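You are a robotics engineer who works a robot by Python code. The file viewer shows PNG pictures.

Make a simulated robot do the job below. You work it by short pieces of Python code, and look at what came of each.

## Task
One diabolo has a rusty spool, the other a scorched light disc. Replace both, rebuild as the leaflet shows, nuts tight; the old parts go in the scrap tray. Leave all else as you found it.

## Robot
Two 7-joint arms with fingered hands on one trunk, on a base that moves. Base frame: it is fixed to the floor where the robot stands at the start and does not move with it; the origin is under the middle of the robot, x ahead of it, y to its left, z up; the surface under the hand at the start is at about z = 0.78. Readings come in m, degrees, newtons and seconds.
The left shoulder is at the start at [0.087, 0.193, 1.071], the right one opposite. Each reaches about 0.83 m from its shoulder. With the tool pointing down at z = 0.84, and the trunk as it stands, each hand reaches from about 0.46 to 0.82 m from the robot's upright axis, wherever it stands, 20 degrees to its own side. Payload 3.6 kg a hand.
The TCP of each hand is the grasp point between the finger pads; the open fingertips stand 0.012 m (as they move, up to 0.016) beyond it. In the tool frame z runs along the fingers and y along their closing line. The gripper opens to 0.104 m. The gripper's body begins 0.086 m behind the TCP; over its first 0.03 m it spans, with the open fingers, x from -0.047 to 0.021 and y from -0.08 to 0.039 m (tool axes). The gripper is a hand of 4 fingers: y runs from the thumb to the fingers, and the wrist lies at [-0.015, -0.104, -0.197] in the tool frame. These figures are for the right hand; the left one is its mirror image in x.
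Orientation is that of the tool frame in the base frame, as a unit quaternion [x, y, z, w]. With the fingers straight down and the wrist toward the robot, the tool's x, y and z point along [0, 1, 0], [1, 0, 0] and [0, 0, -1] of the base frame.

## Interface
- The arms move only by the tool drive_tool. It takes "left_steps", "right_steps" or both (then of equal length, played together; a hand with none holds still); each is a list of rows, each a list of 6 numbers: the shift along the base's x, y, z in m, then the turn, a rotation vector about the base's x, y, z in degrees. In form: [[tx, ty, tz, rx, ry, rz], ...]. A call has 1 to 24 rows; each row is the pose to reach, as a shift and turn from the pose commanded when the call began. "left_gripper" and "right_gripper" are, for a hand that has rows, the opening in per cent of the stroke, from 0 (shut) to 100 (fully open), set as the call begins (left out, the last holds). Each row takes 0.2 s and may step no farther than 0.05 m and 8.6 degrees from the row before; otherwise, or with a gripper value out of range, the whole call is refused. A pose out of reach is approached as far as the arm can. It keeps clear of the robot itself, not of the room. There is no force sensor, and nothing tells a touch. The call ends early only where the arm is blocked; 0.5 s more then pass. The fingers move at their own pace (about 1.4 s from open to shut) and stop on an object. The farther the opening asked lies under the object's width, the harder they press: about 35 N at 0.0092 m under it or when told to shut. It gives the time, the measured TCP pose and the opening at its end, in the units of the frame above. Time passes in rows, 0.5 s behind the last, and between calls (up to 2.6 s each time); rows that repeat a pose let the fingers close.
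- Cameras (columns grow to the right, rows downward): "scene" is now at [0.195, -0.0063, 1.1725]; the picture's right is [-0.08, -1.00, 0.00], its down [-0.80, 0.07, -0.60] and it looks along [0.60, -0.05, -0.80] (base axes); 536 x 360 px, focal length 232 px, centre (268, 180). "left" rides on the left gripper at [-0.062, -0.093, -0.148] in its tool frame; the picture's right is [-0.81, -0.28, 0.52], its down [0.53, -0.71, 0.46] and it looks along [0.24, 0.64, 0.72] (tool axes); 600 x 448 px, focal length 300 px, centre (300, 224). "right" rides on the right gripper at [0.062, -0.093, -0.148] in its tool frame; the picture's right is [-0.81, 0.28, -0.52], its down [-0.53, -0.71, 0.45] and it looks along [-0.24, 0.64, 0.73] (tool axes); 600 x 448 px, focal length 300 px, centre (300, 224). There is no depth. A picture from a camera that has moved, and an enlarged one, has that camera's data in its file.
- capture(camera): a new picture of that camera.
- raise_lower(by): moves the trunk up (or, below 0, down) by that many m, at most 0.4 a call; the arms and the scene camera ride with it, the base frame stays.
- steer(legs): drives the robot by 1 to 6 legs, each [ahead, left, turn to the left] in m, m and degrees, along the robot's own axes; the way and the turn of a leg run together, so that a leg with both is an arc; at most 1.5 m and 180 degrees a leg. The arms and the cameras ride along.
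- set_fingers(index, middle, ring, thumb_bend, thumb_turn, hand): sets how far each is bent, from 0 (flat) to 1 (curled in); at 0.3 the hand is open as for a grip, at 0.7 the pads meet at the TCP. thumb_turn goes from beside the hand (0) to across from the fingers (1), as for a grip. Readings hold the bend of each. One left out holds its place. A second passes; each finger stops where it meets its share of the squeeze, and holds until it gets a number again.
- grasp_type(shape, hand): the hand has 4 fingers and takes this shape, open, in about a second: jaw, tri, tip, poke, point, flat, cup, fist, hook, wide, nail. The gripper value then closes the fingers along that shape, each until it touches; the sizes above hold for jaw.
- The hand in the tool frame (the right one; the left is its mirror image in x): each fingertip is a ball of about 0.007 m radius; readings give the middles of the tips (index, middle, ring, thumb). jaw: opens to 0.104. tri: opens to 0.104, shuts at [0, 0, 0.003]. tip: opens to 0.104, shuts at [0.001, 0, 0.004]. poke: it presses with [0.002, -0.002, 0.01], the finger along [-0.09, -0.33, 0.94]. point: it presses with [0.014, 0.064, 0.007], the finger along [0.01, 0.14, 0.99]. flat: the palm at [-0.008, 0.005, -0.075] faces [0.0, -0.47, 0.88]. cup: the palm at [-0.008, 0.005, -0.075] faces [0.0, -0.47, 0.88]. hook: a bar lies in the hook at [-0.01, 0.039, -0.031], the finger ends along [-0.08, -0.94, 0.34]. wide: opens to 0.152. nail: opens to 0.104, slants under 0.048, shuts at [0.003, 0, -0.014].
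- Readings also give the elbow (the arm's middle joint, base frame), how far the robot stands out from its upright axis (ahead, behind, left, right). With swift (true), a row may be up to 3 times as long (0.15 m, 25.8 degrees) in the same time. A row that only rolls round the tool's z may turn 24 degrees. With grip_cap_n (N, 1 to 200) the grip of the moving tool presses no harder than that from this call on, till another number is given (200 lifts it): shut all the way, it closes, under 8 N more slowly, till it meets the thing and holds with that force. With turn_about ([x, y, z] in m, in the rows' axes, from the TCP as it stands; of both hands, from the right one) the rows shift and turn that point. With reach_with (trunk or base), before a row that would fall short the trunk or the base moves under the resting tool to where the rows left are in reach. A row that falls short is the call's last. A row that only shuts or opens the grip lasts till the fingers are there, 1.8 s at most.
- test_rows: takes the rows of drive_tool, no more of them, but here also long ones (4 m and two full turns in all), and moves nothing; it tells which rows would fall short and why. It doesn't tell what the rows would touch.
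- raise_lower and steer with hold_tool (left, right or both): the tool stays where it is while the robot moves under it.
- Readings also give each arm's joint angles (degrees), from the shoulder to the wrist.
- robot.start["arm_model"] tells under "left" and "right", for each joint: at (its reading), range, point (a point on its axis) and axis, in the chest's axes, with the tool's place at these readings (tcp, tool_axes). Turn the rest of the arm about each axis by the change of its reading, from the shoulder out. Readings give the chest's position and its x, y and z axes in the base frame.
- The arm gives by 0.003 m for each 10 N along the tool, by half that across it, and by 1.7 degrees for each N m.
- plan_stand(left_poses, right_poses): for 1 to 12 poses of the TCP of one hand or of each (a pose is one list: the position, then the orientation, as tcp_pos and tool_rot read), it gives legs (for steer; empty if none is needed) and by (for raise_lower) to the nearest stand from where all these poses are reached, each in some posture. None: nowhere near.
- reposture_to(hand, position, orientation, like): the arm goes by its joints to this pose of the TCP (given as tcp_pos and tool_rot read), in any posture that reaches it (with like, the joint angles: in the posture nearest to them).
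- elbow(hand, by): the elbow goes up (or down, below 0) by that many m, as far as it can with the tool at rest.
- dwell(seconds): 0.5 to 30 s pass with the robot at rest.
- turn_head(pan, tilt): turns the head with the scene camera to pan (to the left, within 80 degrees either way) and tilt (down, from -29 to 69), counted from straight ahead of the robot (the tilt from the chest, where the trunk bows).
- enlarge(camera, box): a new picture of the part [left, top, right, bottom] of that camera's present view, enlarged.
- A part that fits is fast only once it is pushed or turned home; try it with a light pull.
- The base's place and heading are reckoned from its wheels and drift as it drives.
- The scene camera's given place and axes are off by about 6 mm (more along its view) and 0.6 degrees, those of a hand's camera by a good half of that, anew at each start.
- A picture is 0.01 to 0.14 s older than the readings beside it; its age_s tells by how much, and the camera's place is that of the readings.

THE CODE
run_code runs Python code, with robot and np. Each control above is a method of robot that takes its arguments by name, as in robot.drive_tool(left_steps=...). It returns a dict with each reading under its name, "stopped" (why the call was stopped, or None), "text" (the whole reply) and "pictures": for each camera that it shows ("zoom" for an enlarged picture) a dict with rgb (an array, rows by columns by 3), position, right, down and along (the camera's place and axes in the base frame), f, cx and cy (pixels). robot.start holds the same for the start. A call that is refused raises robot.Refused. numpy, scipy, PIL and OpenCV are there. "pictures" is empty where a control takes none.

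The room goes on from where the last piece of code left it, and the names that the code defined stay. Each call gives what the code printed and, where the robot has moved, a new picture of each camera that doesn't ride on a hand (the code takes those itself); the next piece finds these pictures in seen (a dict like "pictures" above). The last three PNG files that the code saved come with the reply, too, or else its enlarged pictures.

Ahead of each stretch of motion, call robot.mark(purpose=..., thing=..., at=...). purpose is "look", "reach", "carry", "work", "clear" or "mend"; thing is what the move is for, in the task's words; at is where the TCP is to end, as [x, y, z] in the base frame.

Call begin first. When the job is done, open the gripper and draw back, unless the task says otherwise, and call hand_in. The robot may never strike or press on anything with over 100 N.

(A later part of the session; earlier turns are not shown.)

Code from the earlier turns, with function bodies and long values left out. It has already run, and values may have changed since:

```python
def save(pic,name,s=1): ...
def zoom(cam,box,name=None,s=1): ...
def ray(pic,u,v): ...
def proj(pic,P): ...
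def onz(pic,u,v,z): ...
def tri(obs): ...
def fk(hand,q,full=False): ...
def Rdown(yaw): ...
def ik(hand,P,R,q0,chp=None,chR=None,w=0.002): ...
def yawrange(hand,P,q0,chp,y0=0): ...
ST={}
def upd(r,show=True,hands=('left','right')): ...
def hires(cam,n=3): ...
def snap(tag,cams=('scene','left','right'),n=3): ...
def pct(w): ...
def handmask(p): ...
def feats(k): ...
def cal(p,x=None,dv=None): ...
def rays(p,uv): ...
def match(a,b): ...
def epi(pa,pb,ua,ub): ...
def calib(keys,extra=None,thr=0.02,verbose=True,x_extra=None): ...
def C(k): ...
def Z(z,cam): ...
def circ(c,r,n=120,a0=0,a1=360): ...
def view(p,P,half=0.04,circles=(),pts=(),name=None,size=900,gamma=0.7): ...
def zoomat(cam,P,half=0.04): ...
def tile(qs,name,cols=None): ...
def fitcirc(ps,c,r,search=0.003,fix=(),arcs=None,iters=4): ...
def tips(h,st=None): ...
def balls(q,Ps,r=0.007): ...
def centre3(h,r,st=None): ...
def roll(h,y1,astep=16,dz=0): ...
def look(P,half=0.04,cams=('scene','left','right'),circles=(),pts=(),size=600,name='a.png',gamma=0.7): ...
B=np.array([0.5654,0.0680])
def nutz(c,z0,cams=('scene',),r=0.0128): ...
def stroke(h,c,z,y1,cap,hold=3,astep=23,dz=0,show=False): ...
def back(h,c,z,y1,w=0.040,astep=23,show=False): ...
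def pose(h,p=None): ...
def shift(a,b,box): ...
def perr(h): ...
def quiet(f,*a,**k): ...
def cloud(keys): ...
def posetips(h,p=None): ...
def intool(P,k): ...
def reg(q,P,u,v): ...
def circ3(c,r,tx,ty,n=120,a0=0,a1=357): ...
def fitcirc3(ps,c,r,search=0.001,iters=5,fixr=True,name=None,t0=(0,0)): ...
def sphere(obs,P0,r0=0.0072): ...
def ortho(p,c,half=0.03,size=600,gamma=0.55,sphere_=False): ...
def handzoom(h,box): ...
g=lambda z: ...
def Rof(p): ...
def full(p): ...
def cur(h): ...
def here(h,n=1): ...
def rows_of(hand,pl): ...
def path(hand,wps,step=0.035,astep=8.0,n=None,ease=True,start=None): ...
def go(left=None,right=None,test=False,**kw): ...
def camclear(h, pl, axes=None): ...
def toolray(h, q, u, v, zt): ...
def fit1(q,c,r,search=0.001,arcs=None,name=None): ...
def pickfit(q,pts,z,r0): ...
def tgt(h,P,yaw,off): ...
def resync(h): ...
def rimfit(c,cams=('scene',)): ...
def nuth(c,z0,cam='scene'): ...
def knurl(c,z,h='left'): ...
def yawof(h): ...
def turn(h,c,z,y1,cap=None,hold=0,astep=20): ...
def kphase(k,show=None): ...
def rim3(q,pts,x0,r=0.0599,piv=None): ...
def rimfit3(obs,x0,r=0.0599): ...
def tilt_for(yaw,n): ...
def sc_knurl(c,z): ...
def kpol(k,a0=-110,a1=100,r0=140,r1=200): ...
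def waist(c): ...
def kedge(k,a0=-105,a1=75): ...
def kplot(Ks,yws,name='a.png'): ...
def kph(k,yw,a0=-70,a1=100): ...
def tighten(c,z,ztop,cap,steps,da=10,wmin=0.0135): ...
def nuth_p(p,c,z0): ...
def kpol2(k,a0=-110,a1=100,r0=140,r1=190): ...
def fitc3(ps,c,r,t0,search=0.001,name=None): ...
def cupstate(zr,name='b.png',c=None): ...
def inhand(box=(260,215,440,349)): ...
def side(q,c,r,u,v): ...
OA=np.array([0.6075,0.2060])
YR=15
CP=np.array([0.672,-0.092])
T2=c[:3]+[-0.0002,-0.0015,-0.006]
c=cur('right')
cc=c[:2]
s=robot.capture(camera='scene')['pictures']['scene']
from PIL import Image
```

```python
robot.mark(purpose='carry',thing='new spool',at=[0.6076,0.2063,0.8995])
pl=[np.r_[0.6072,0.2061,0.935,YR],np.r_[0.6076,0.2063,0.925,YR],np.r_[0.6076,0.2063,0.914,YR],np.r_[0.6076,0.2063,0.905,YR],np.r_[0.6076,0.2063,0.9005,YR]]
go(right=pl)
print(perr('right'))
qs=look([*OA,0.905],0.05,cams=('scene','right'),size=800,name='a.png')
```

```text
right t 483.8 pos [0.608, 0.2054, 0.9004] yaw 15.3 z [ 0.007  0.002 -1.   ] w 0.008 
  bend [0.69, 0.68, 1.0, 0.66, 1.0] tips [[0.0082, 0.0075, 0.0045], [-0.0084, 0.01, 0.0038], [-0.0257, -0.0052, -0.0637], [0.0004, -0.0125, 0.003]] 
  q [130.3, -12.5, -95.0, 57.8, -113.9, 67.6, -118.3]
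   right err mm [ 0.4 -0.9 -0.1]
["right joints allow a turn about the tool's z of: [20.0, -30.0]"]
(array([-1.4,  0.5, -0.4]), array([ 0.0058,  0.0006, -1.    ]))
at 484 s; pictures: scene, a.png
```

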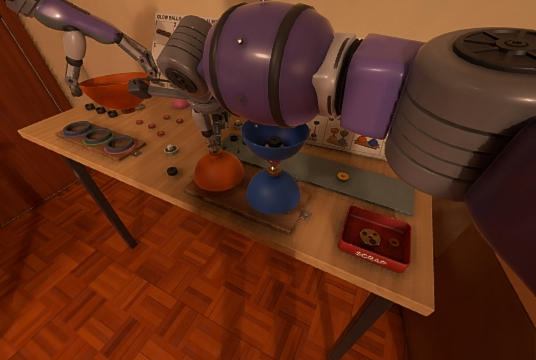

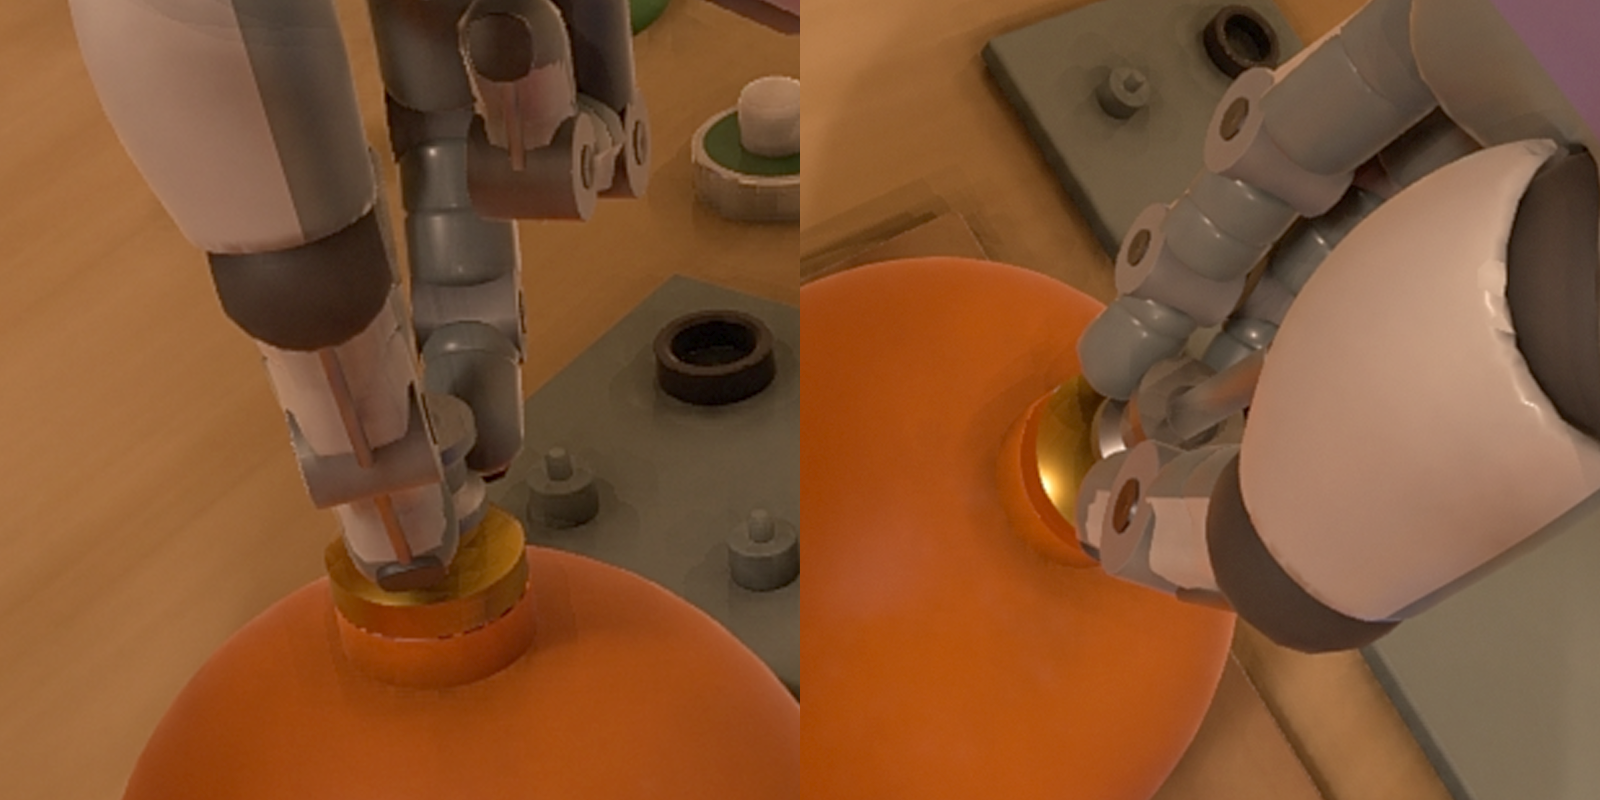

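```python
robot.mark(purpose='clear',thing='new spool',at=[0.6076,0.2063,0.975])
c=(0.6078,0.2063)
pl=[np.r_[c,0.8995,YR]]*2+[np.r_[c,z,YR] for z in(0.906,0.925,0.95,0.975)]
go(right=pl,rg=pct(0.036))
qs=look([*OA,0.905],0.05,cams=('scene','right'),size=800,name='a.png',circles=[([*OA,0.8985],0.009),([*OA,0.944],0.003)])
p=cal(zoomat('scene',[*CP,0.795],0.03));q=view(p,[*CP,0.795],0.03,[([*CP,0.795],0.014)],size=600);tile([q],'b.png')
```

```text
right t 485.5 pos [0.6093, 0.2082, 0.9734] yaw 15.3 z [ 0.006  0.001 -1.   ] w 0.0362 
  bend [0.57, 0.57, 0.95, 0.56, 1.0] tips [[0.0089, 0.0252, 0.0048], [-0.0082, 0.0252, 0.0049], [-0.0251, -0.0073, -0.0548], [-0.0006, -0.0259, 0.0028]] 
  q [137.0, -14.4, -89.9, 52.2, -108.3, 72.5, -124.7]
   right err mm [ 1.5  1.9 -1.6]
["right joints allow a turn about the tool's z of: [10.0, -30.0]"]
at 485 s; pictures: scene, a.png, b.png
```

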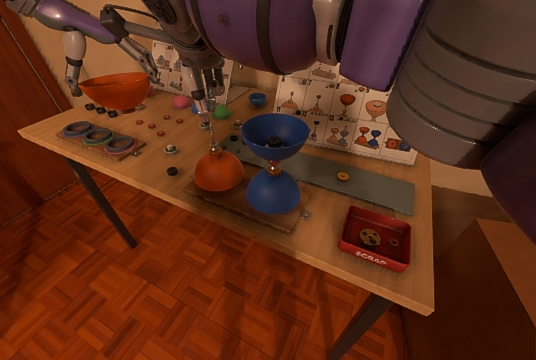

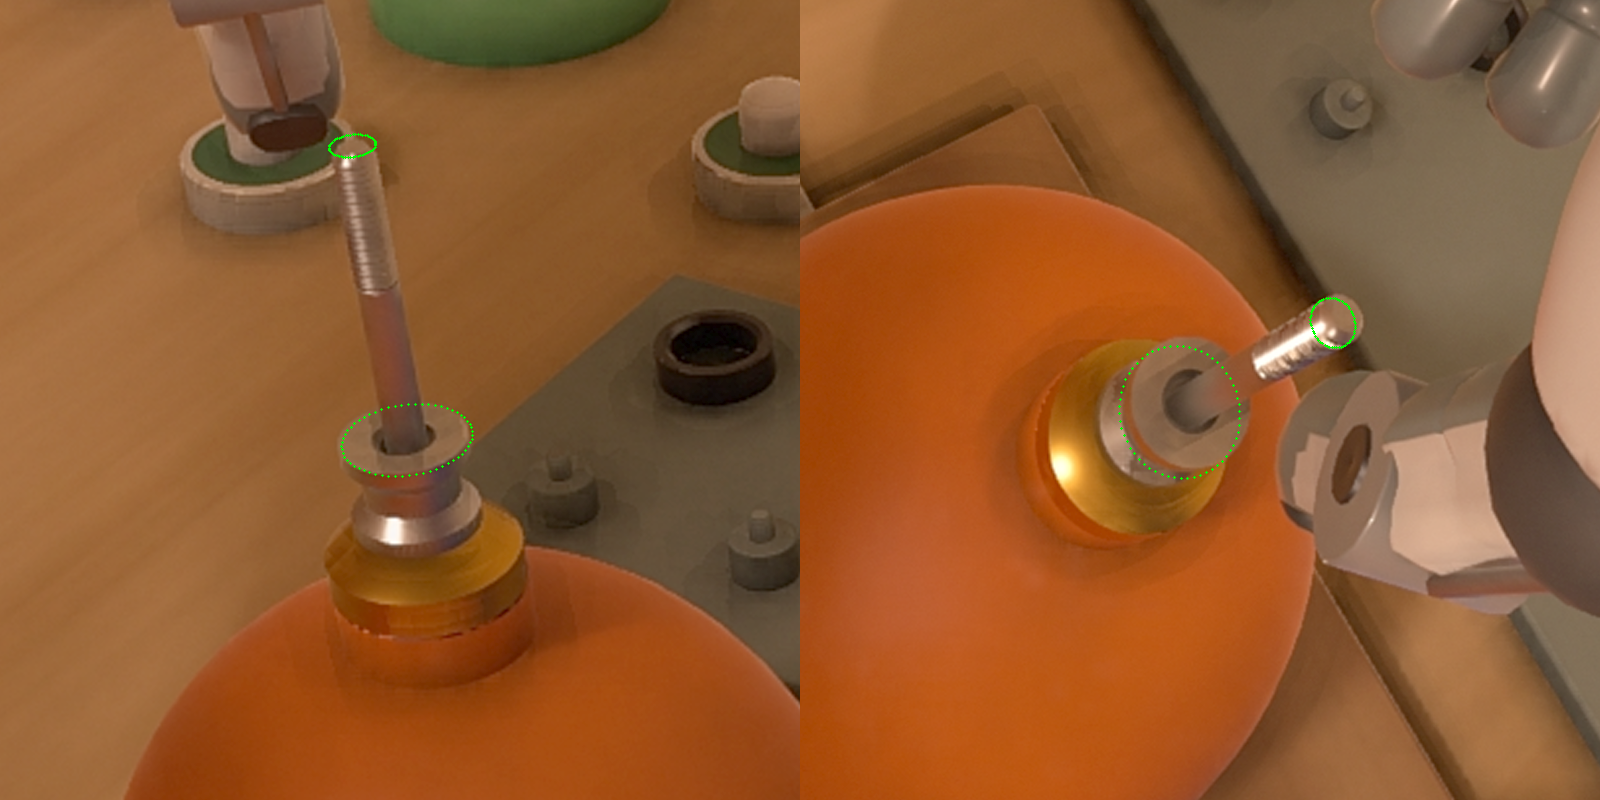

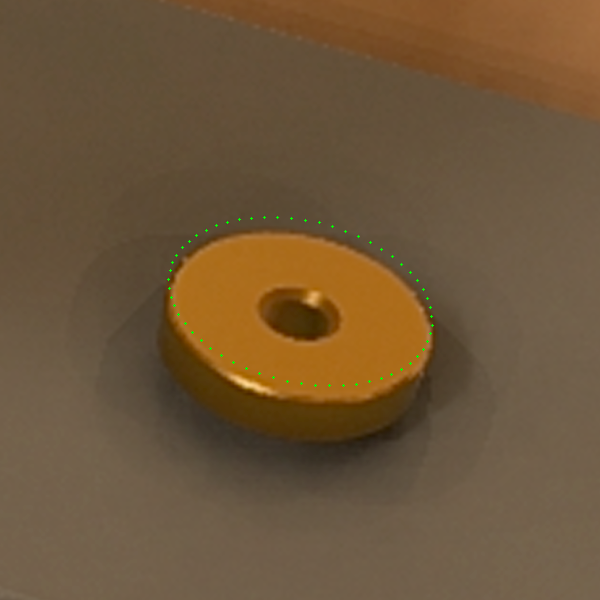

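```python
print(onz(q,300,314,0.795),onz(q,300,314,0.794))
REF_bolt=qs
Pc=onz(q,300,314,0.795)
pl=path('right',[((0.625,0.185,1.0),YR),((0.66,0.08,1.01),YR),((0.668,-0.03,0.955),YR),((Pc[0],-0.085,0.885),YR),((Pc[0],Pc[1],0.835),YR)],step=0.04)
print(len(pl));print(camclear('right',pl,[B]))
go(right=pl,test=True)
```

```text
[ 0.6696 -0.0918  0.795 ] [ 0.6708 -0.0921  0.794 ]
12
0.04
every row is in reach
right fingertips at the last pose, as now bent (base frame): [[0.691, -0.077, 0.831], [0.696, -0.093, 0.831], [0.669, -0.118, 0.89], [0.644, -0.099, 0.832]]
at 485 s; pictures: scene
```

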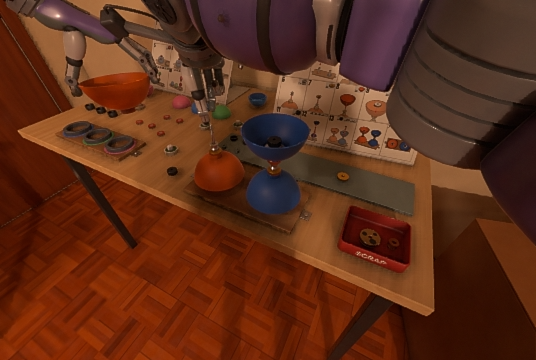

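```python
robot.mark(purpose='reach',thing='upper brass cone',at=[0.670,-0.092,0.7995])
go(right=pl,rg=pct(0.042))
print(perr('right'))
qs=look([0.670,-0.092,0.805],0.045,cams=('scene','right'),size=800,name='a.png',circles=[([0.670,-0.092,0.795],0.014)])
```

```text
right t 488.3 pos [0.6706, -0.0916, 0.8372] yaw 15.4 z [ 0.001  0.002 -1.   ] w 0.0417 
  bend [0.54, 0.54, 0.95, 0.54, 1.0] tips [[0.0091, 0.0281, 0.0044], [-0.0081, 0.0276, 0.0042], [-0.0251, -0.0073, -0.0548], [-0.0005, -0.0292, 0.003]] 
  q [121.5, 32.2, -93.3, 81.7, -115.8, 55.7, -137.1]
   right err mm [1.  0.2 2.2]
["right joints allow a turn about the tool's z of: [100.0, -20.0]"]
(array([0.5, 1.1, 0.3]), array([-0.0002, -0.0003, -1.    ]))
at 488 s; pictures: scene, a.png
```

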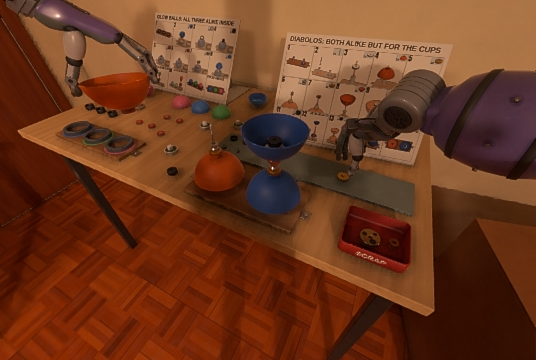

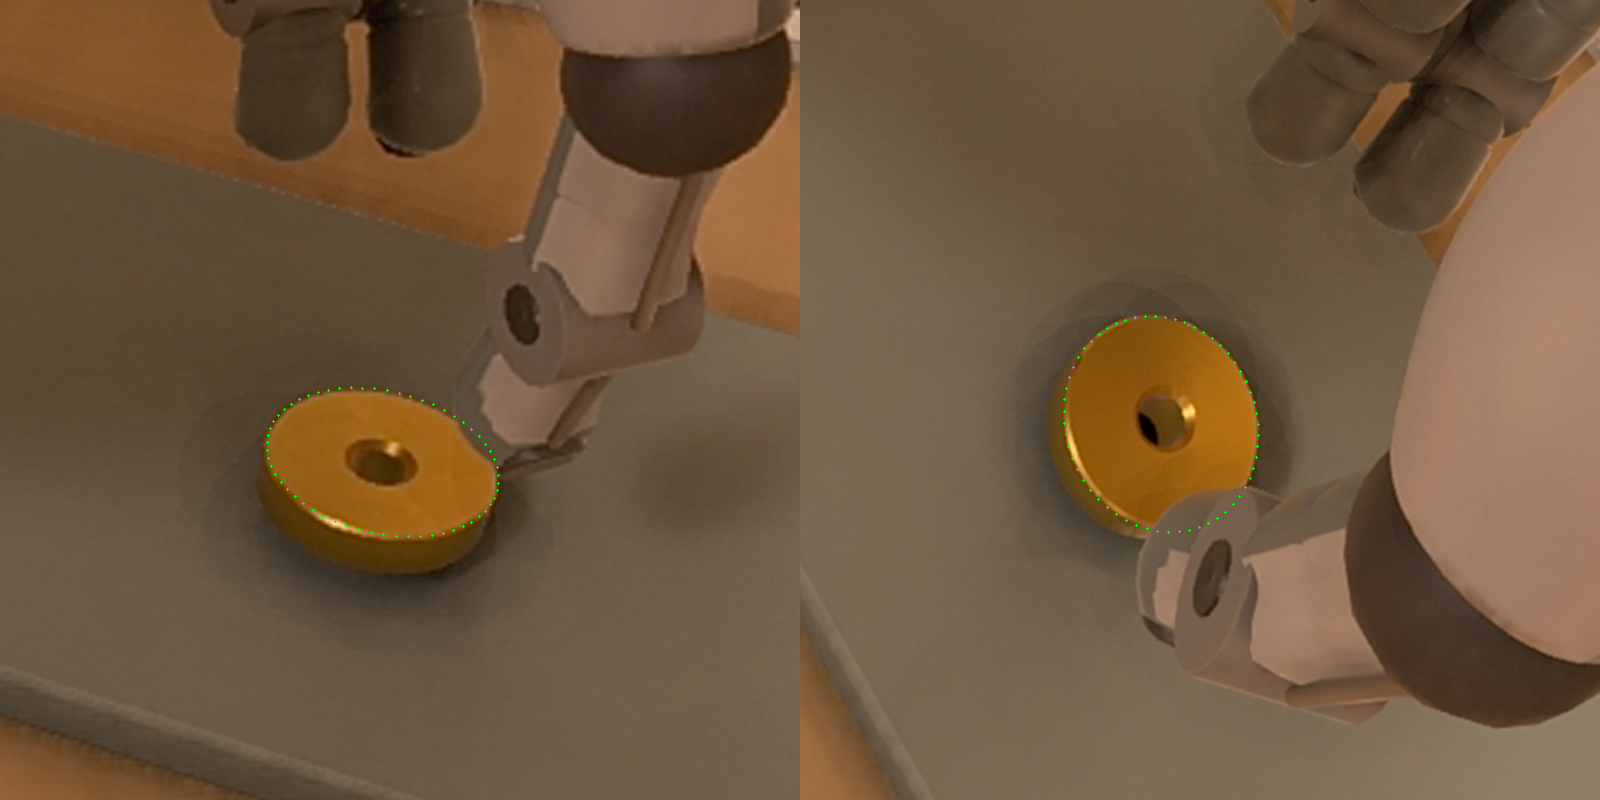

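```python
c=(0.6698,-0.0922)
pl=[np.r_[c,z,YR] for z in(0.822,0.808,0.801,0.7995)]
go(right=pl,show=False)
print(perr('right'))
go(right=[cur('right')]*3,rg=0,cap=5)
print(perr('right'))
qs=look([0.670,-0.092,0.80],0.035,cams=('scene','right'),size=800,name='a.png',circles=[([0.670,-0.092,0.795],0.014)])
```

```text
["right joints allow a turn about the tool's z of: [100.0, -20.0]"]
(array([1.3, 0.4, 1.2]), array([ 0.0013,  0.001 , -0.9999]))
right t 491.7 pos [0.6708, -0.0924, 0.8005] yaw 15.4 z [ 0.001  0.002 -1.   ] w 0.0234 
  bend [0.62, 0.61, 0.99, 0.61, 1.0] tips [[0.0093, 0.0176, 0.0043], [-0.0092, 0.0196, 0.0037], [-0.0243, -0.0068, -0.0623], [0.0002, -0.0198, 0.0021]] 
  q [117.9, 31.4, -94.4, 80.2, -119.1, 52.4, -135.8]
   right err mm [ 1.  -0.2  1. ]
["right joints allow a turn about the tool's z of: [100.0, -20.0]"]
(array([1. , 0.7, 1.3]), array([ 0.0012,  0.0015, -1.    ]))
at 492 s; pictures: scene, a.png
```

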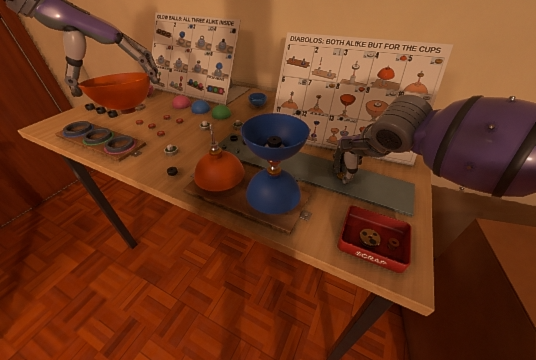

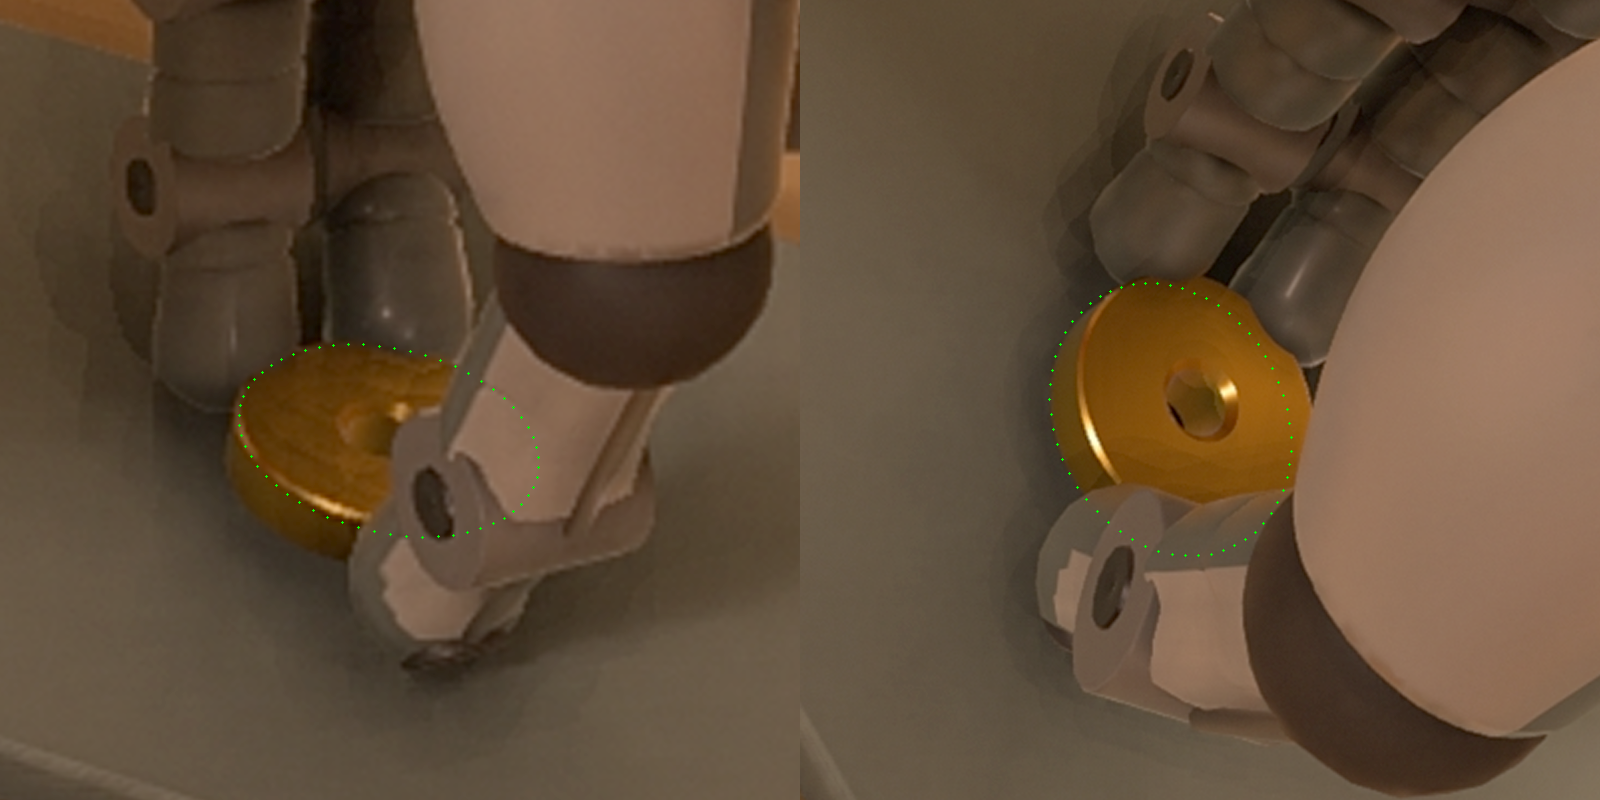

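```python
G_cone=qs
robot.mark(purpose='carry',thing='upper brass cone',at=[0.6075,0.206,0.9135])
pl=[np.r_[0.6698,-0.0922,0.806,YR]]+path('right',[((0.6698,-0.088,0.88),YR),((0.668,-0.03,0.958),YR),((0.66,0.08,1.01),YR),((0.622,0.185,1.0),YR),((0.6075,0.2045,0.985),YR)],step=0.04,start=np.r_[0.6698,-0.0922,0.806,YR])+[np.r_[0.6072,0.2055,0.974,YR],np.r_[0.6072,0.2055,0.968,YR]]
print(len(pl),camclear('right',pl,[B]))
go(right=pl)
print(perr('right'))
qs=look([*OA,0.953],0.03,cams=('scene','right','left'),size=640,name='a.png',circles=[([*OA,0.9625],0.014),([*OA,0.944],0.003)])
```

```text
15 0.038
right t 495.0 pos [0.6073, 0.2068, 0.9691] yaw 15.4 z [ 0.002 -0.001 -1.   ] w 0.023 
  bend [0.62, 0.61, 1.0, 0.61, 1.0] tips [[0.0093, 0.0176, 0.0043], [-0.0092, 0.0196, 0.0037], [-0.0248, -0.0047, -0.0618], [0.0003, -0.0178, 0.0016]] 
  q [135.7, -13.7, -89.0, 53.5, -109.9, 73.0, -124.3]
   right err mm [0.1 1.3 1.1]
["right joints allow a turn about the tool's z of: [10.0, -30.0]"]
(array([-0.1,  1.1, -0.5]), array([ 0.0011, -0.0003, -1.    ]))
at 495 s; pictures: scene, a.png
```

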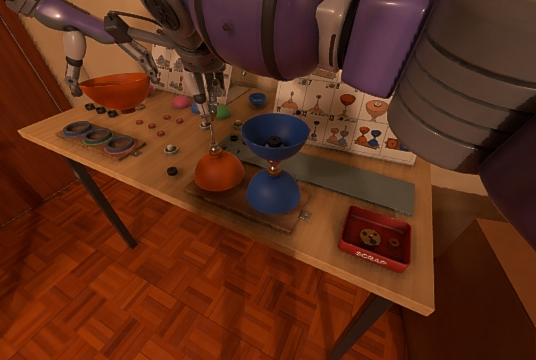

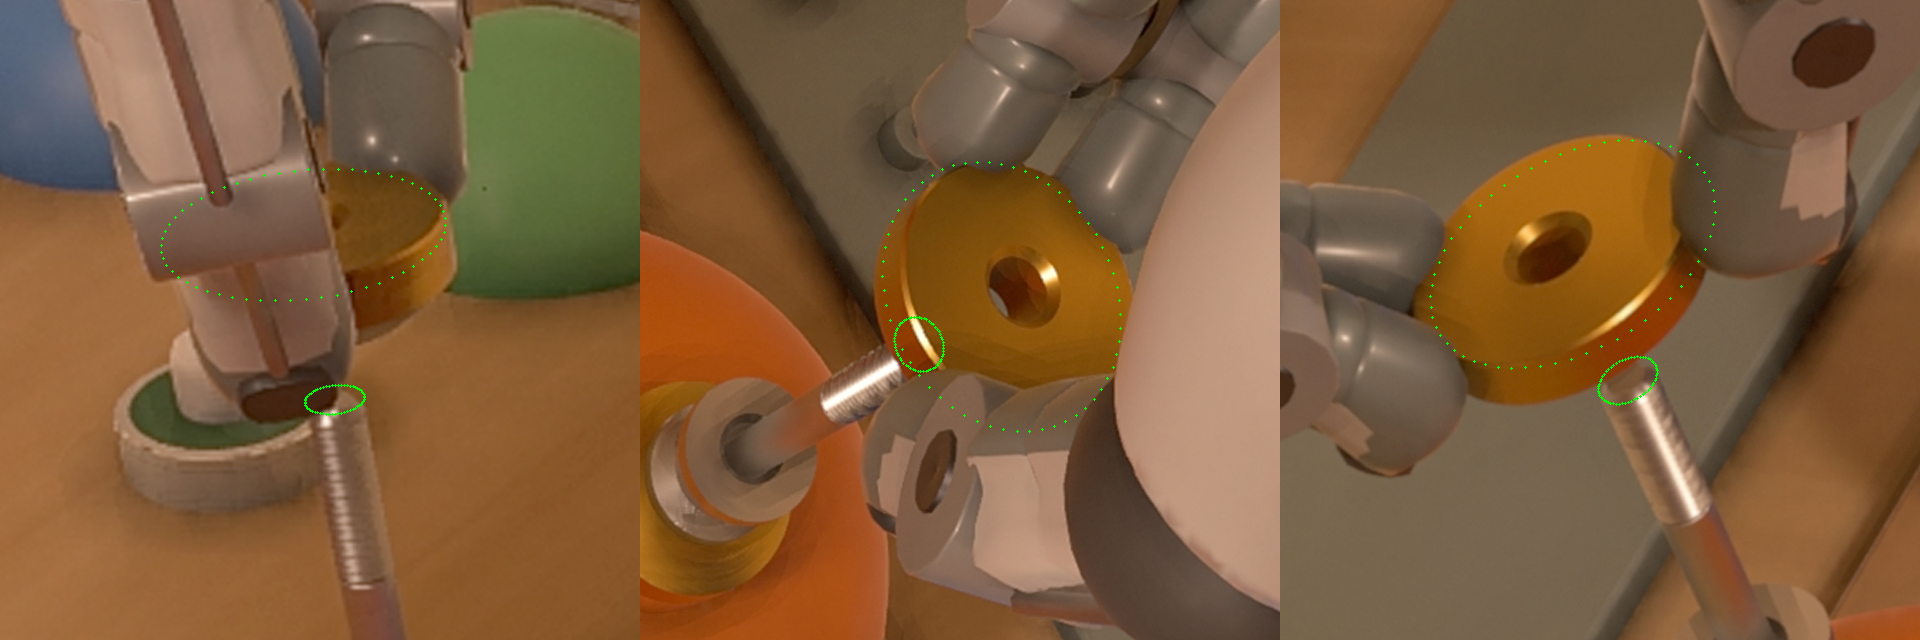

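```python
print(tri([(qs[1],383,286),(qs[2],268,248)]))
qs=look([*OA,0.950],0.022,cams=('scene','right','left'),size=660,name='a.png',gamma=0.7)
```

```text
(array([0.6098, 0.2048, 0.9624]), [0.0002, 0.0002])
at 495 s; pictures: a.png
```

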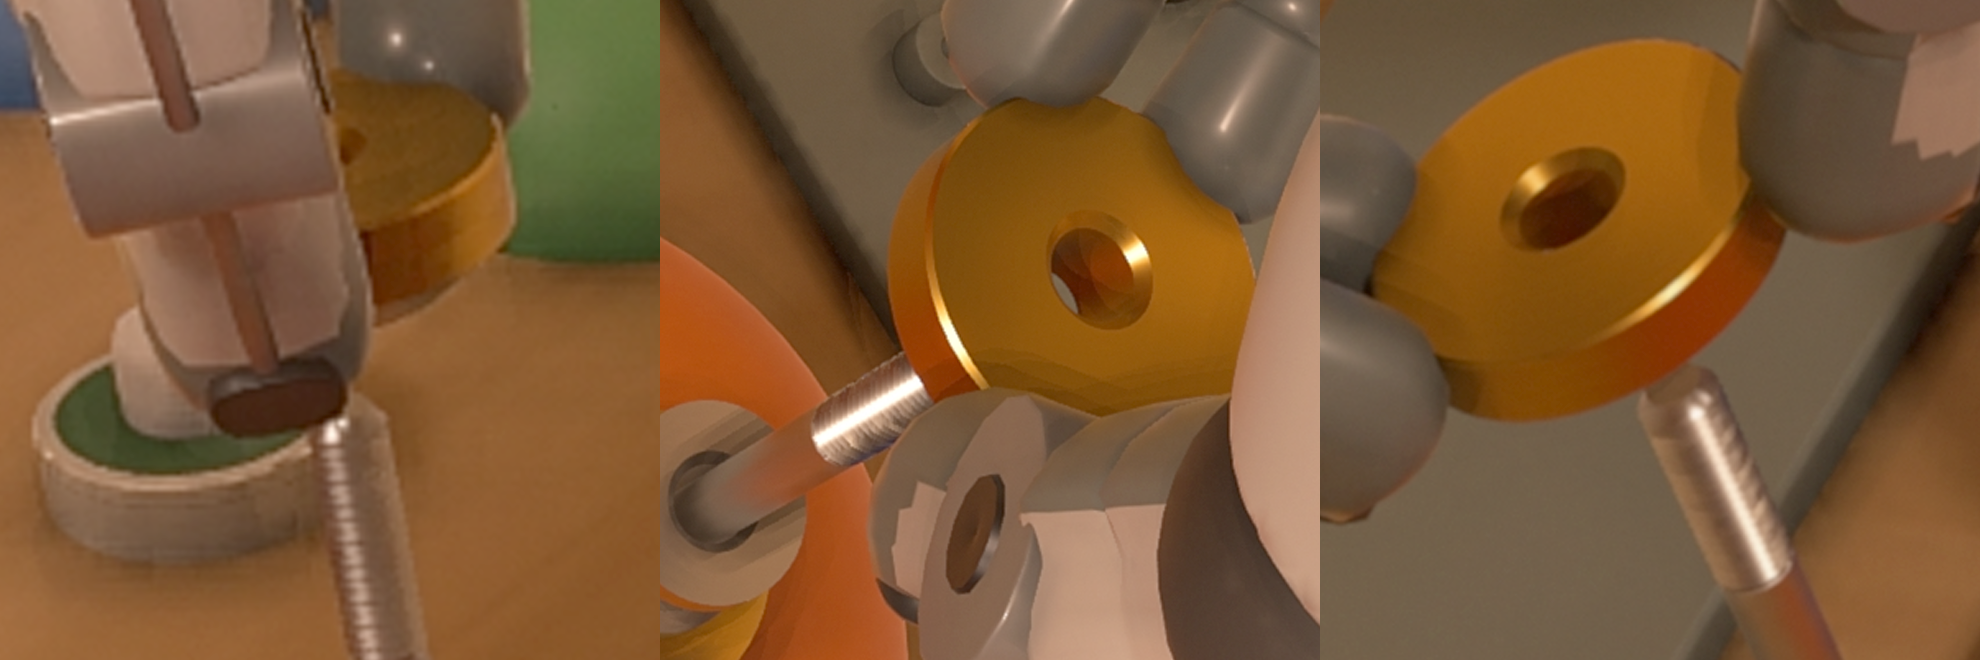

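```python
H,_e=tri([(qs[1],440,269),(qs[2],243,199)]);print('hole',H,_e)
print('thread end',tri([(qs[1],176,435),(qs[2],430,566)]))
print('tip',tri([(qs[0],350,410),(qs[2],358,385)]))
print(fitcirc3([qs[1],qs[2]],H,0.0043,search=0.0005,fixr=False,name='b.png'))
print(fitcirc3([qs[1],qs[2]],H,0.0136,search=0.001,fixr=False,name='c.png'))
for k,(u,v) in((1,(245,385)),(1,(176,435)),(2,(358,385)),(2,(430,566)),(0,(350,410)),(0,(380,640))):
    o,d=ray(qs[k],u,v);n=np.array([-d[1],d[0]]);n/=np.linalg.norm(n)
    print(k,'normal',n.round(2),'bolt-OA',round(1e3*(o[:2]-OA)@n,2),'hole-OA',round(1e3*(H[:2]-OA)@n,2))
```

```text
hole [0.6098 0.2049 0.9624] [0.0001, 0.0001]
thread end (array([0.6083, 0.2049, 0.9222]), [0.0006, 0.0006])
tip (array([0.6075, 0.2056, 0.9436]), [0.0, 0.0])
(array([0.6101, 0.2047, 0.9623]), array([-0.4,  3.1]), np.float64(0.0044), 0.05)
(array([0.6094, 0.2052, 0.9624]), array([-1.8,  0.1]), np.float64(0.0136), 0.07)
1 normal [0.34 0.94] bolt-OA -0.27 hole-OA -0.27
1 normal [0.34 0.94] bolt-OA -0.89 hole-OA -0.26
2 normal [0.87 0.49] bolt-OA -0.17 hole-OA 1.49
2 normal [0.87 0.49] bolt-OA 0.53 hole-OA 1.49
0 normal [-0.42  0.91] bolt-OA -0.36 hole-OA -2.02
0 normal [-0.43  0.9 ] bolt-OA 0.56 hole-OA -2.02
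at 495 s; pictures: b.png, c.png
```

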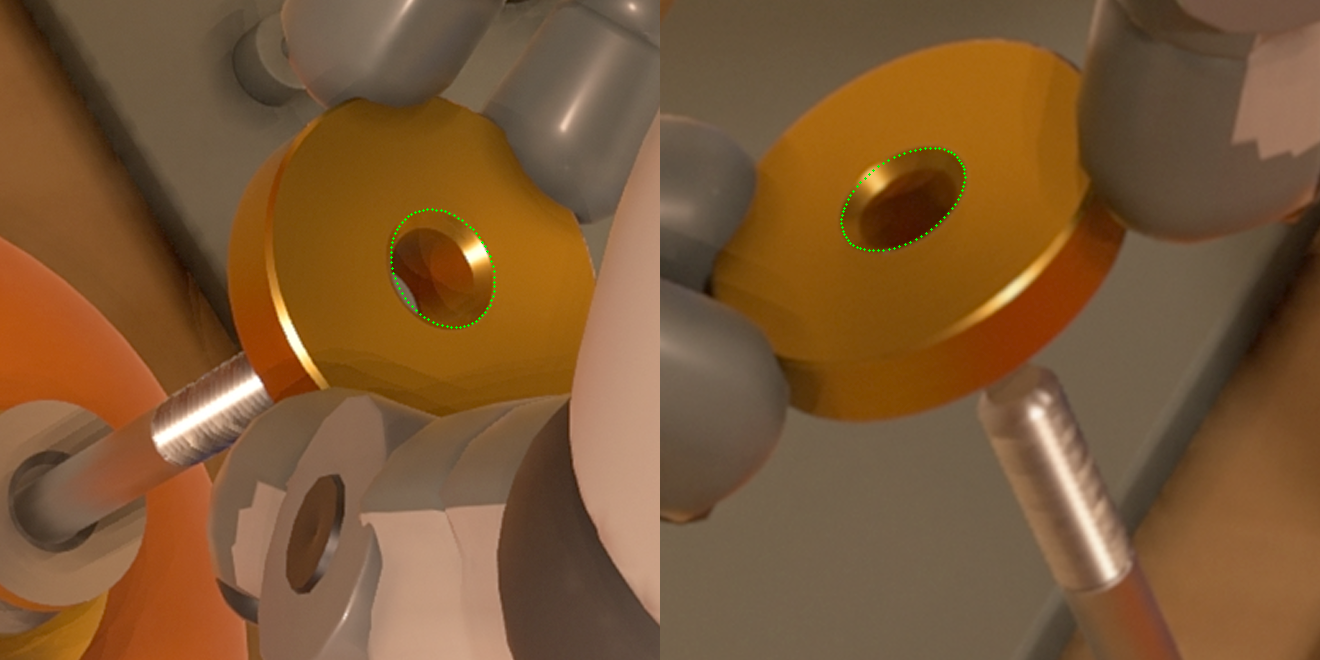

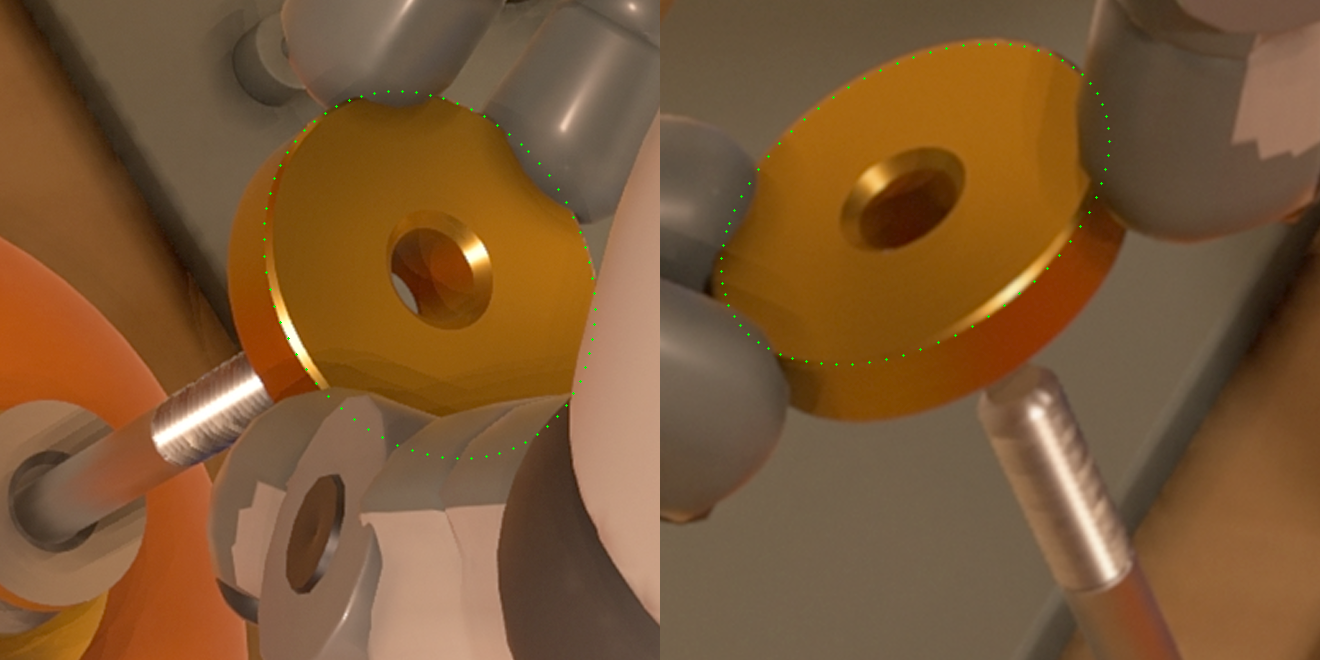

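```python
c=np.array([0.6050,0.2062])
go(right=[np.r_[c,0.965,YR],np.r_[c,0.962,YR]],show=False)
print(perr('right'))
qs=look([*OA,0.950],0.022,cams=('scene','right','left'),size=660,name='a.png',gamma=0.7)
print(fitcirc3([qs[1],qs[2]],[0.6075,0.2056,0.9565],0.0044,search=0.0012,fixr=True,name='b.png'))
```

```text
["right joints allow a turn about the tool's z of: [10.0, -30.0]"]
(array([-0. ,  1.2,  0.1]), array([ 0.0007, -0.0005, -1.    ]))
(array([0.6074, 0.2058, 0.9575]), array([-0.7,  1.2]), np.float64(0.0044), 0.05)
at 496 s; pictures: scene, a.png, b.png
```

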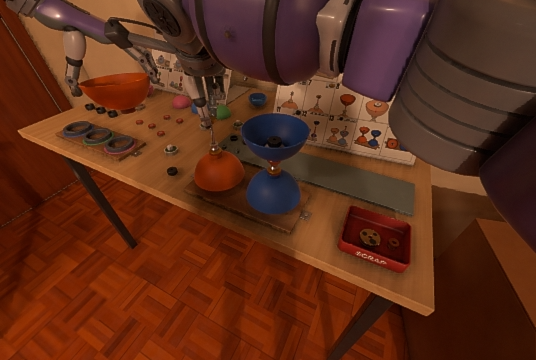

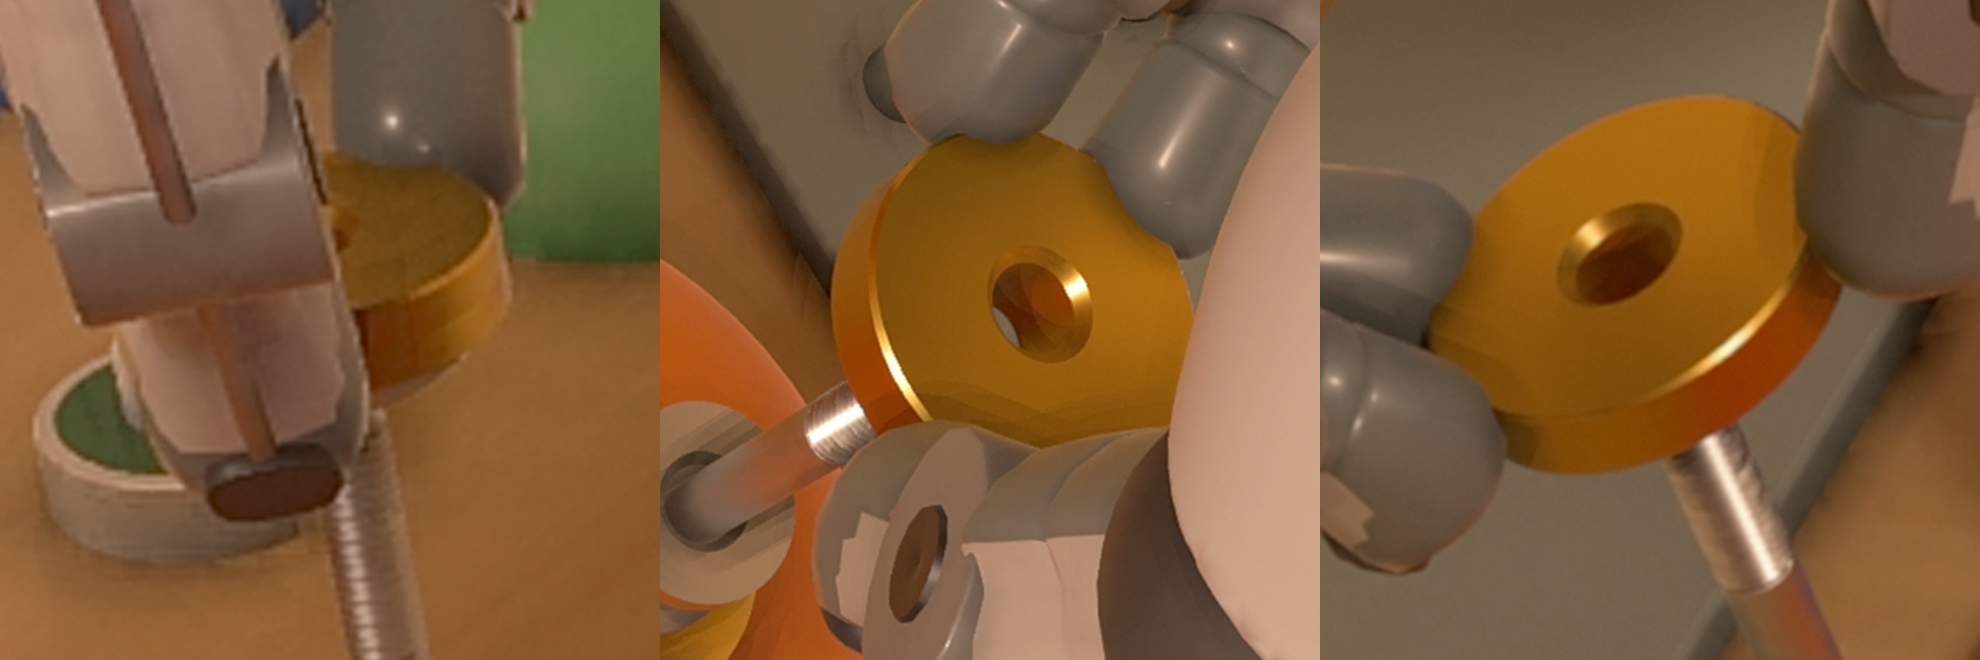

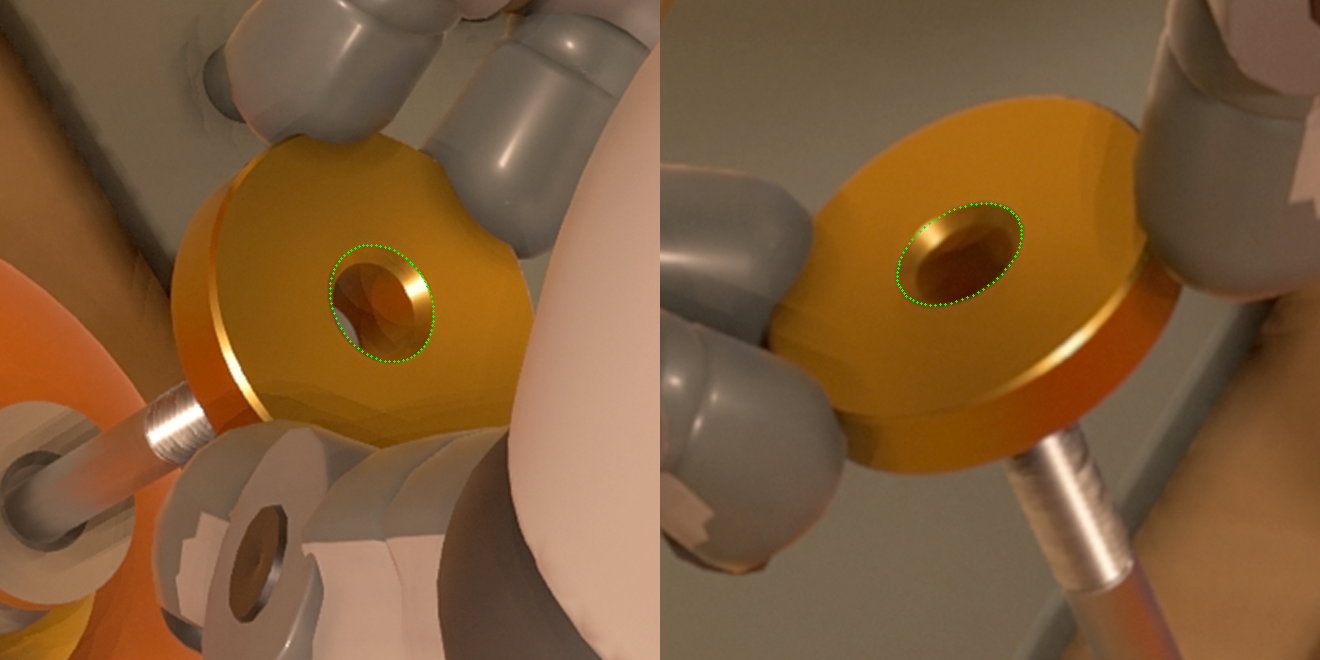

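```python
go(right=[np.r_[c,z,YR] for z in(0.959,0.956,0.953,0.949)],show=False)
print(perr('right'),ST['right_gripper_width'])
qs=look([*OA,0.942],0.022,cams=('scene','right','left'),size=660,name='a.png',gamma=0.7)
```

```text
["right joints allow a turn about the tool's z of: [10.0, -30.0]"]
(array([ 0.5,  1.2, -1.3]), array([ 0.0002,  0.0022, -1.    ])) 0.023
at 497 s; pictures: scene, a.png
```

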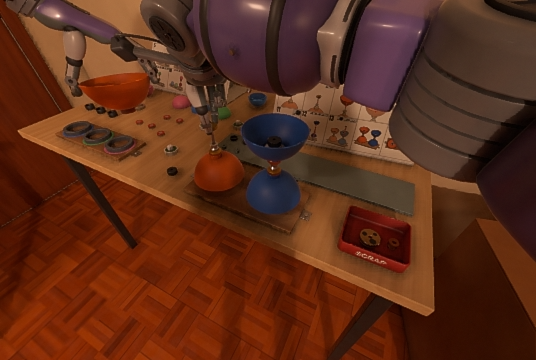

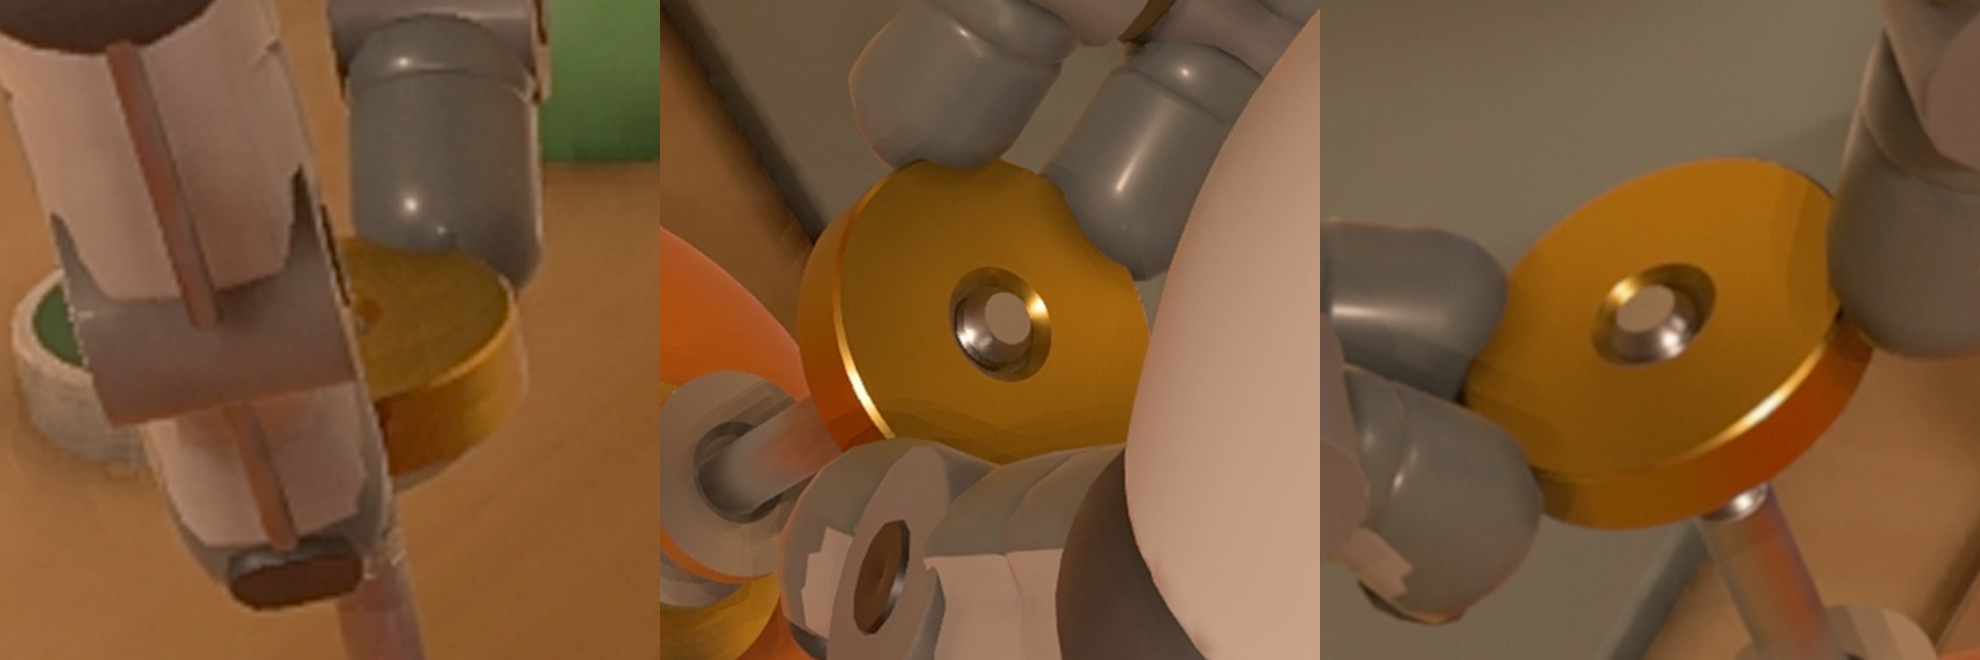

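```python
c2=c+np.array([0.0003,0.0])
go(right=[np.r_[c2,z,YR] for z in(0.943,0.932,0.922,0.916,0.9138)],show=False)
print(perr('right'),ST['right_gripper_width'])
qs=look([*OA,0.905],0.035,cams=('scene','right','left'),size=660,name='a.png',gamma=0.7,circles=[([*OA,0.9085],0.014)])
```

```text
["right joints allow a turn about the tool's z of: [20.0, -30.0]"]
(array([-0.4,  0.5,  0.7]), array([ 0.0007, -0.    , -1.0001])) 0.023
at 498 s; pictures: scene, a.png
```

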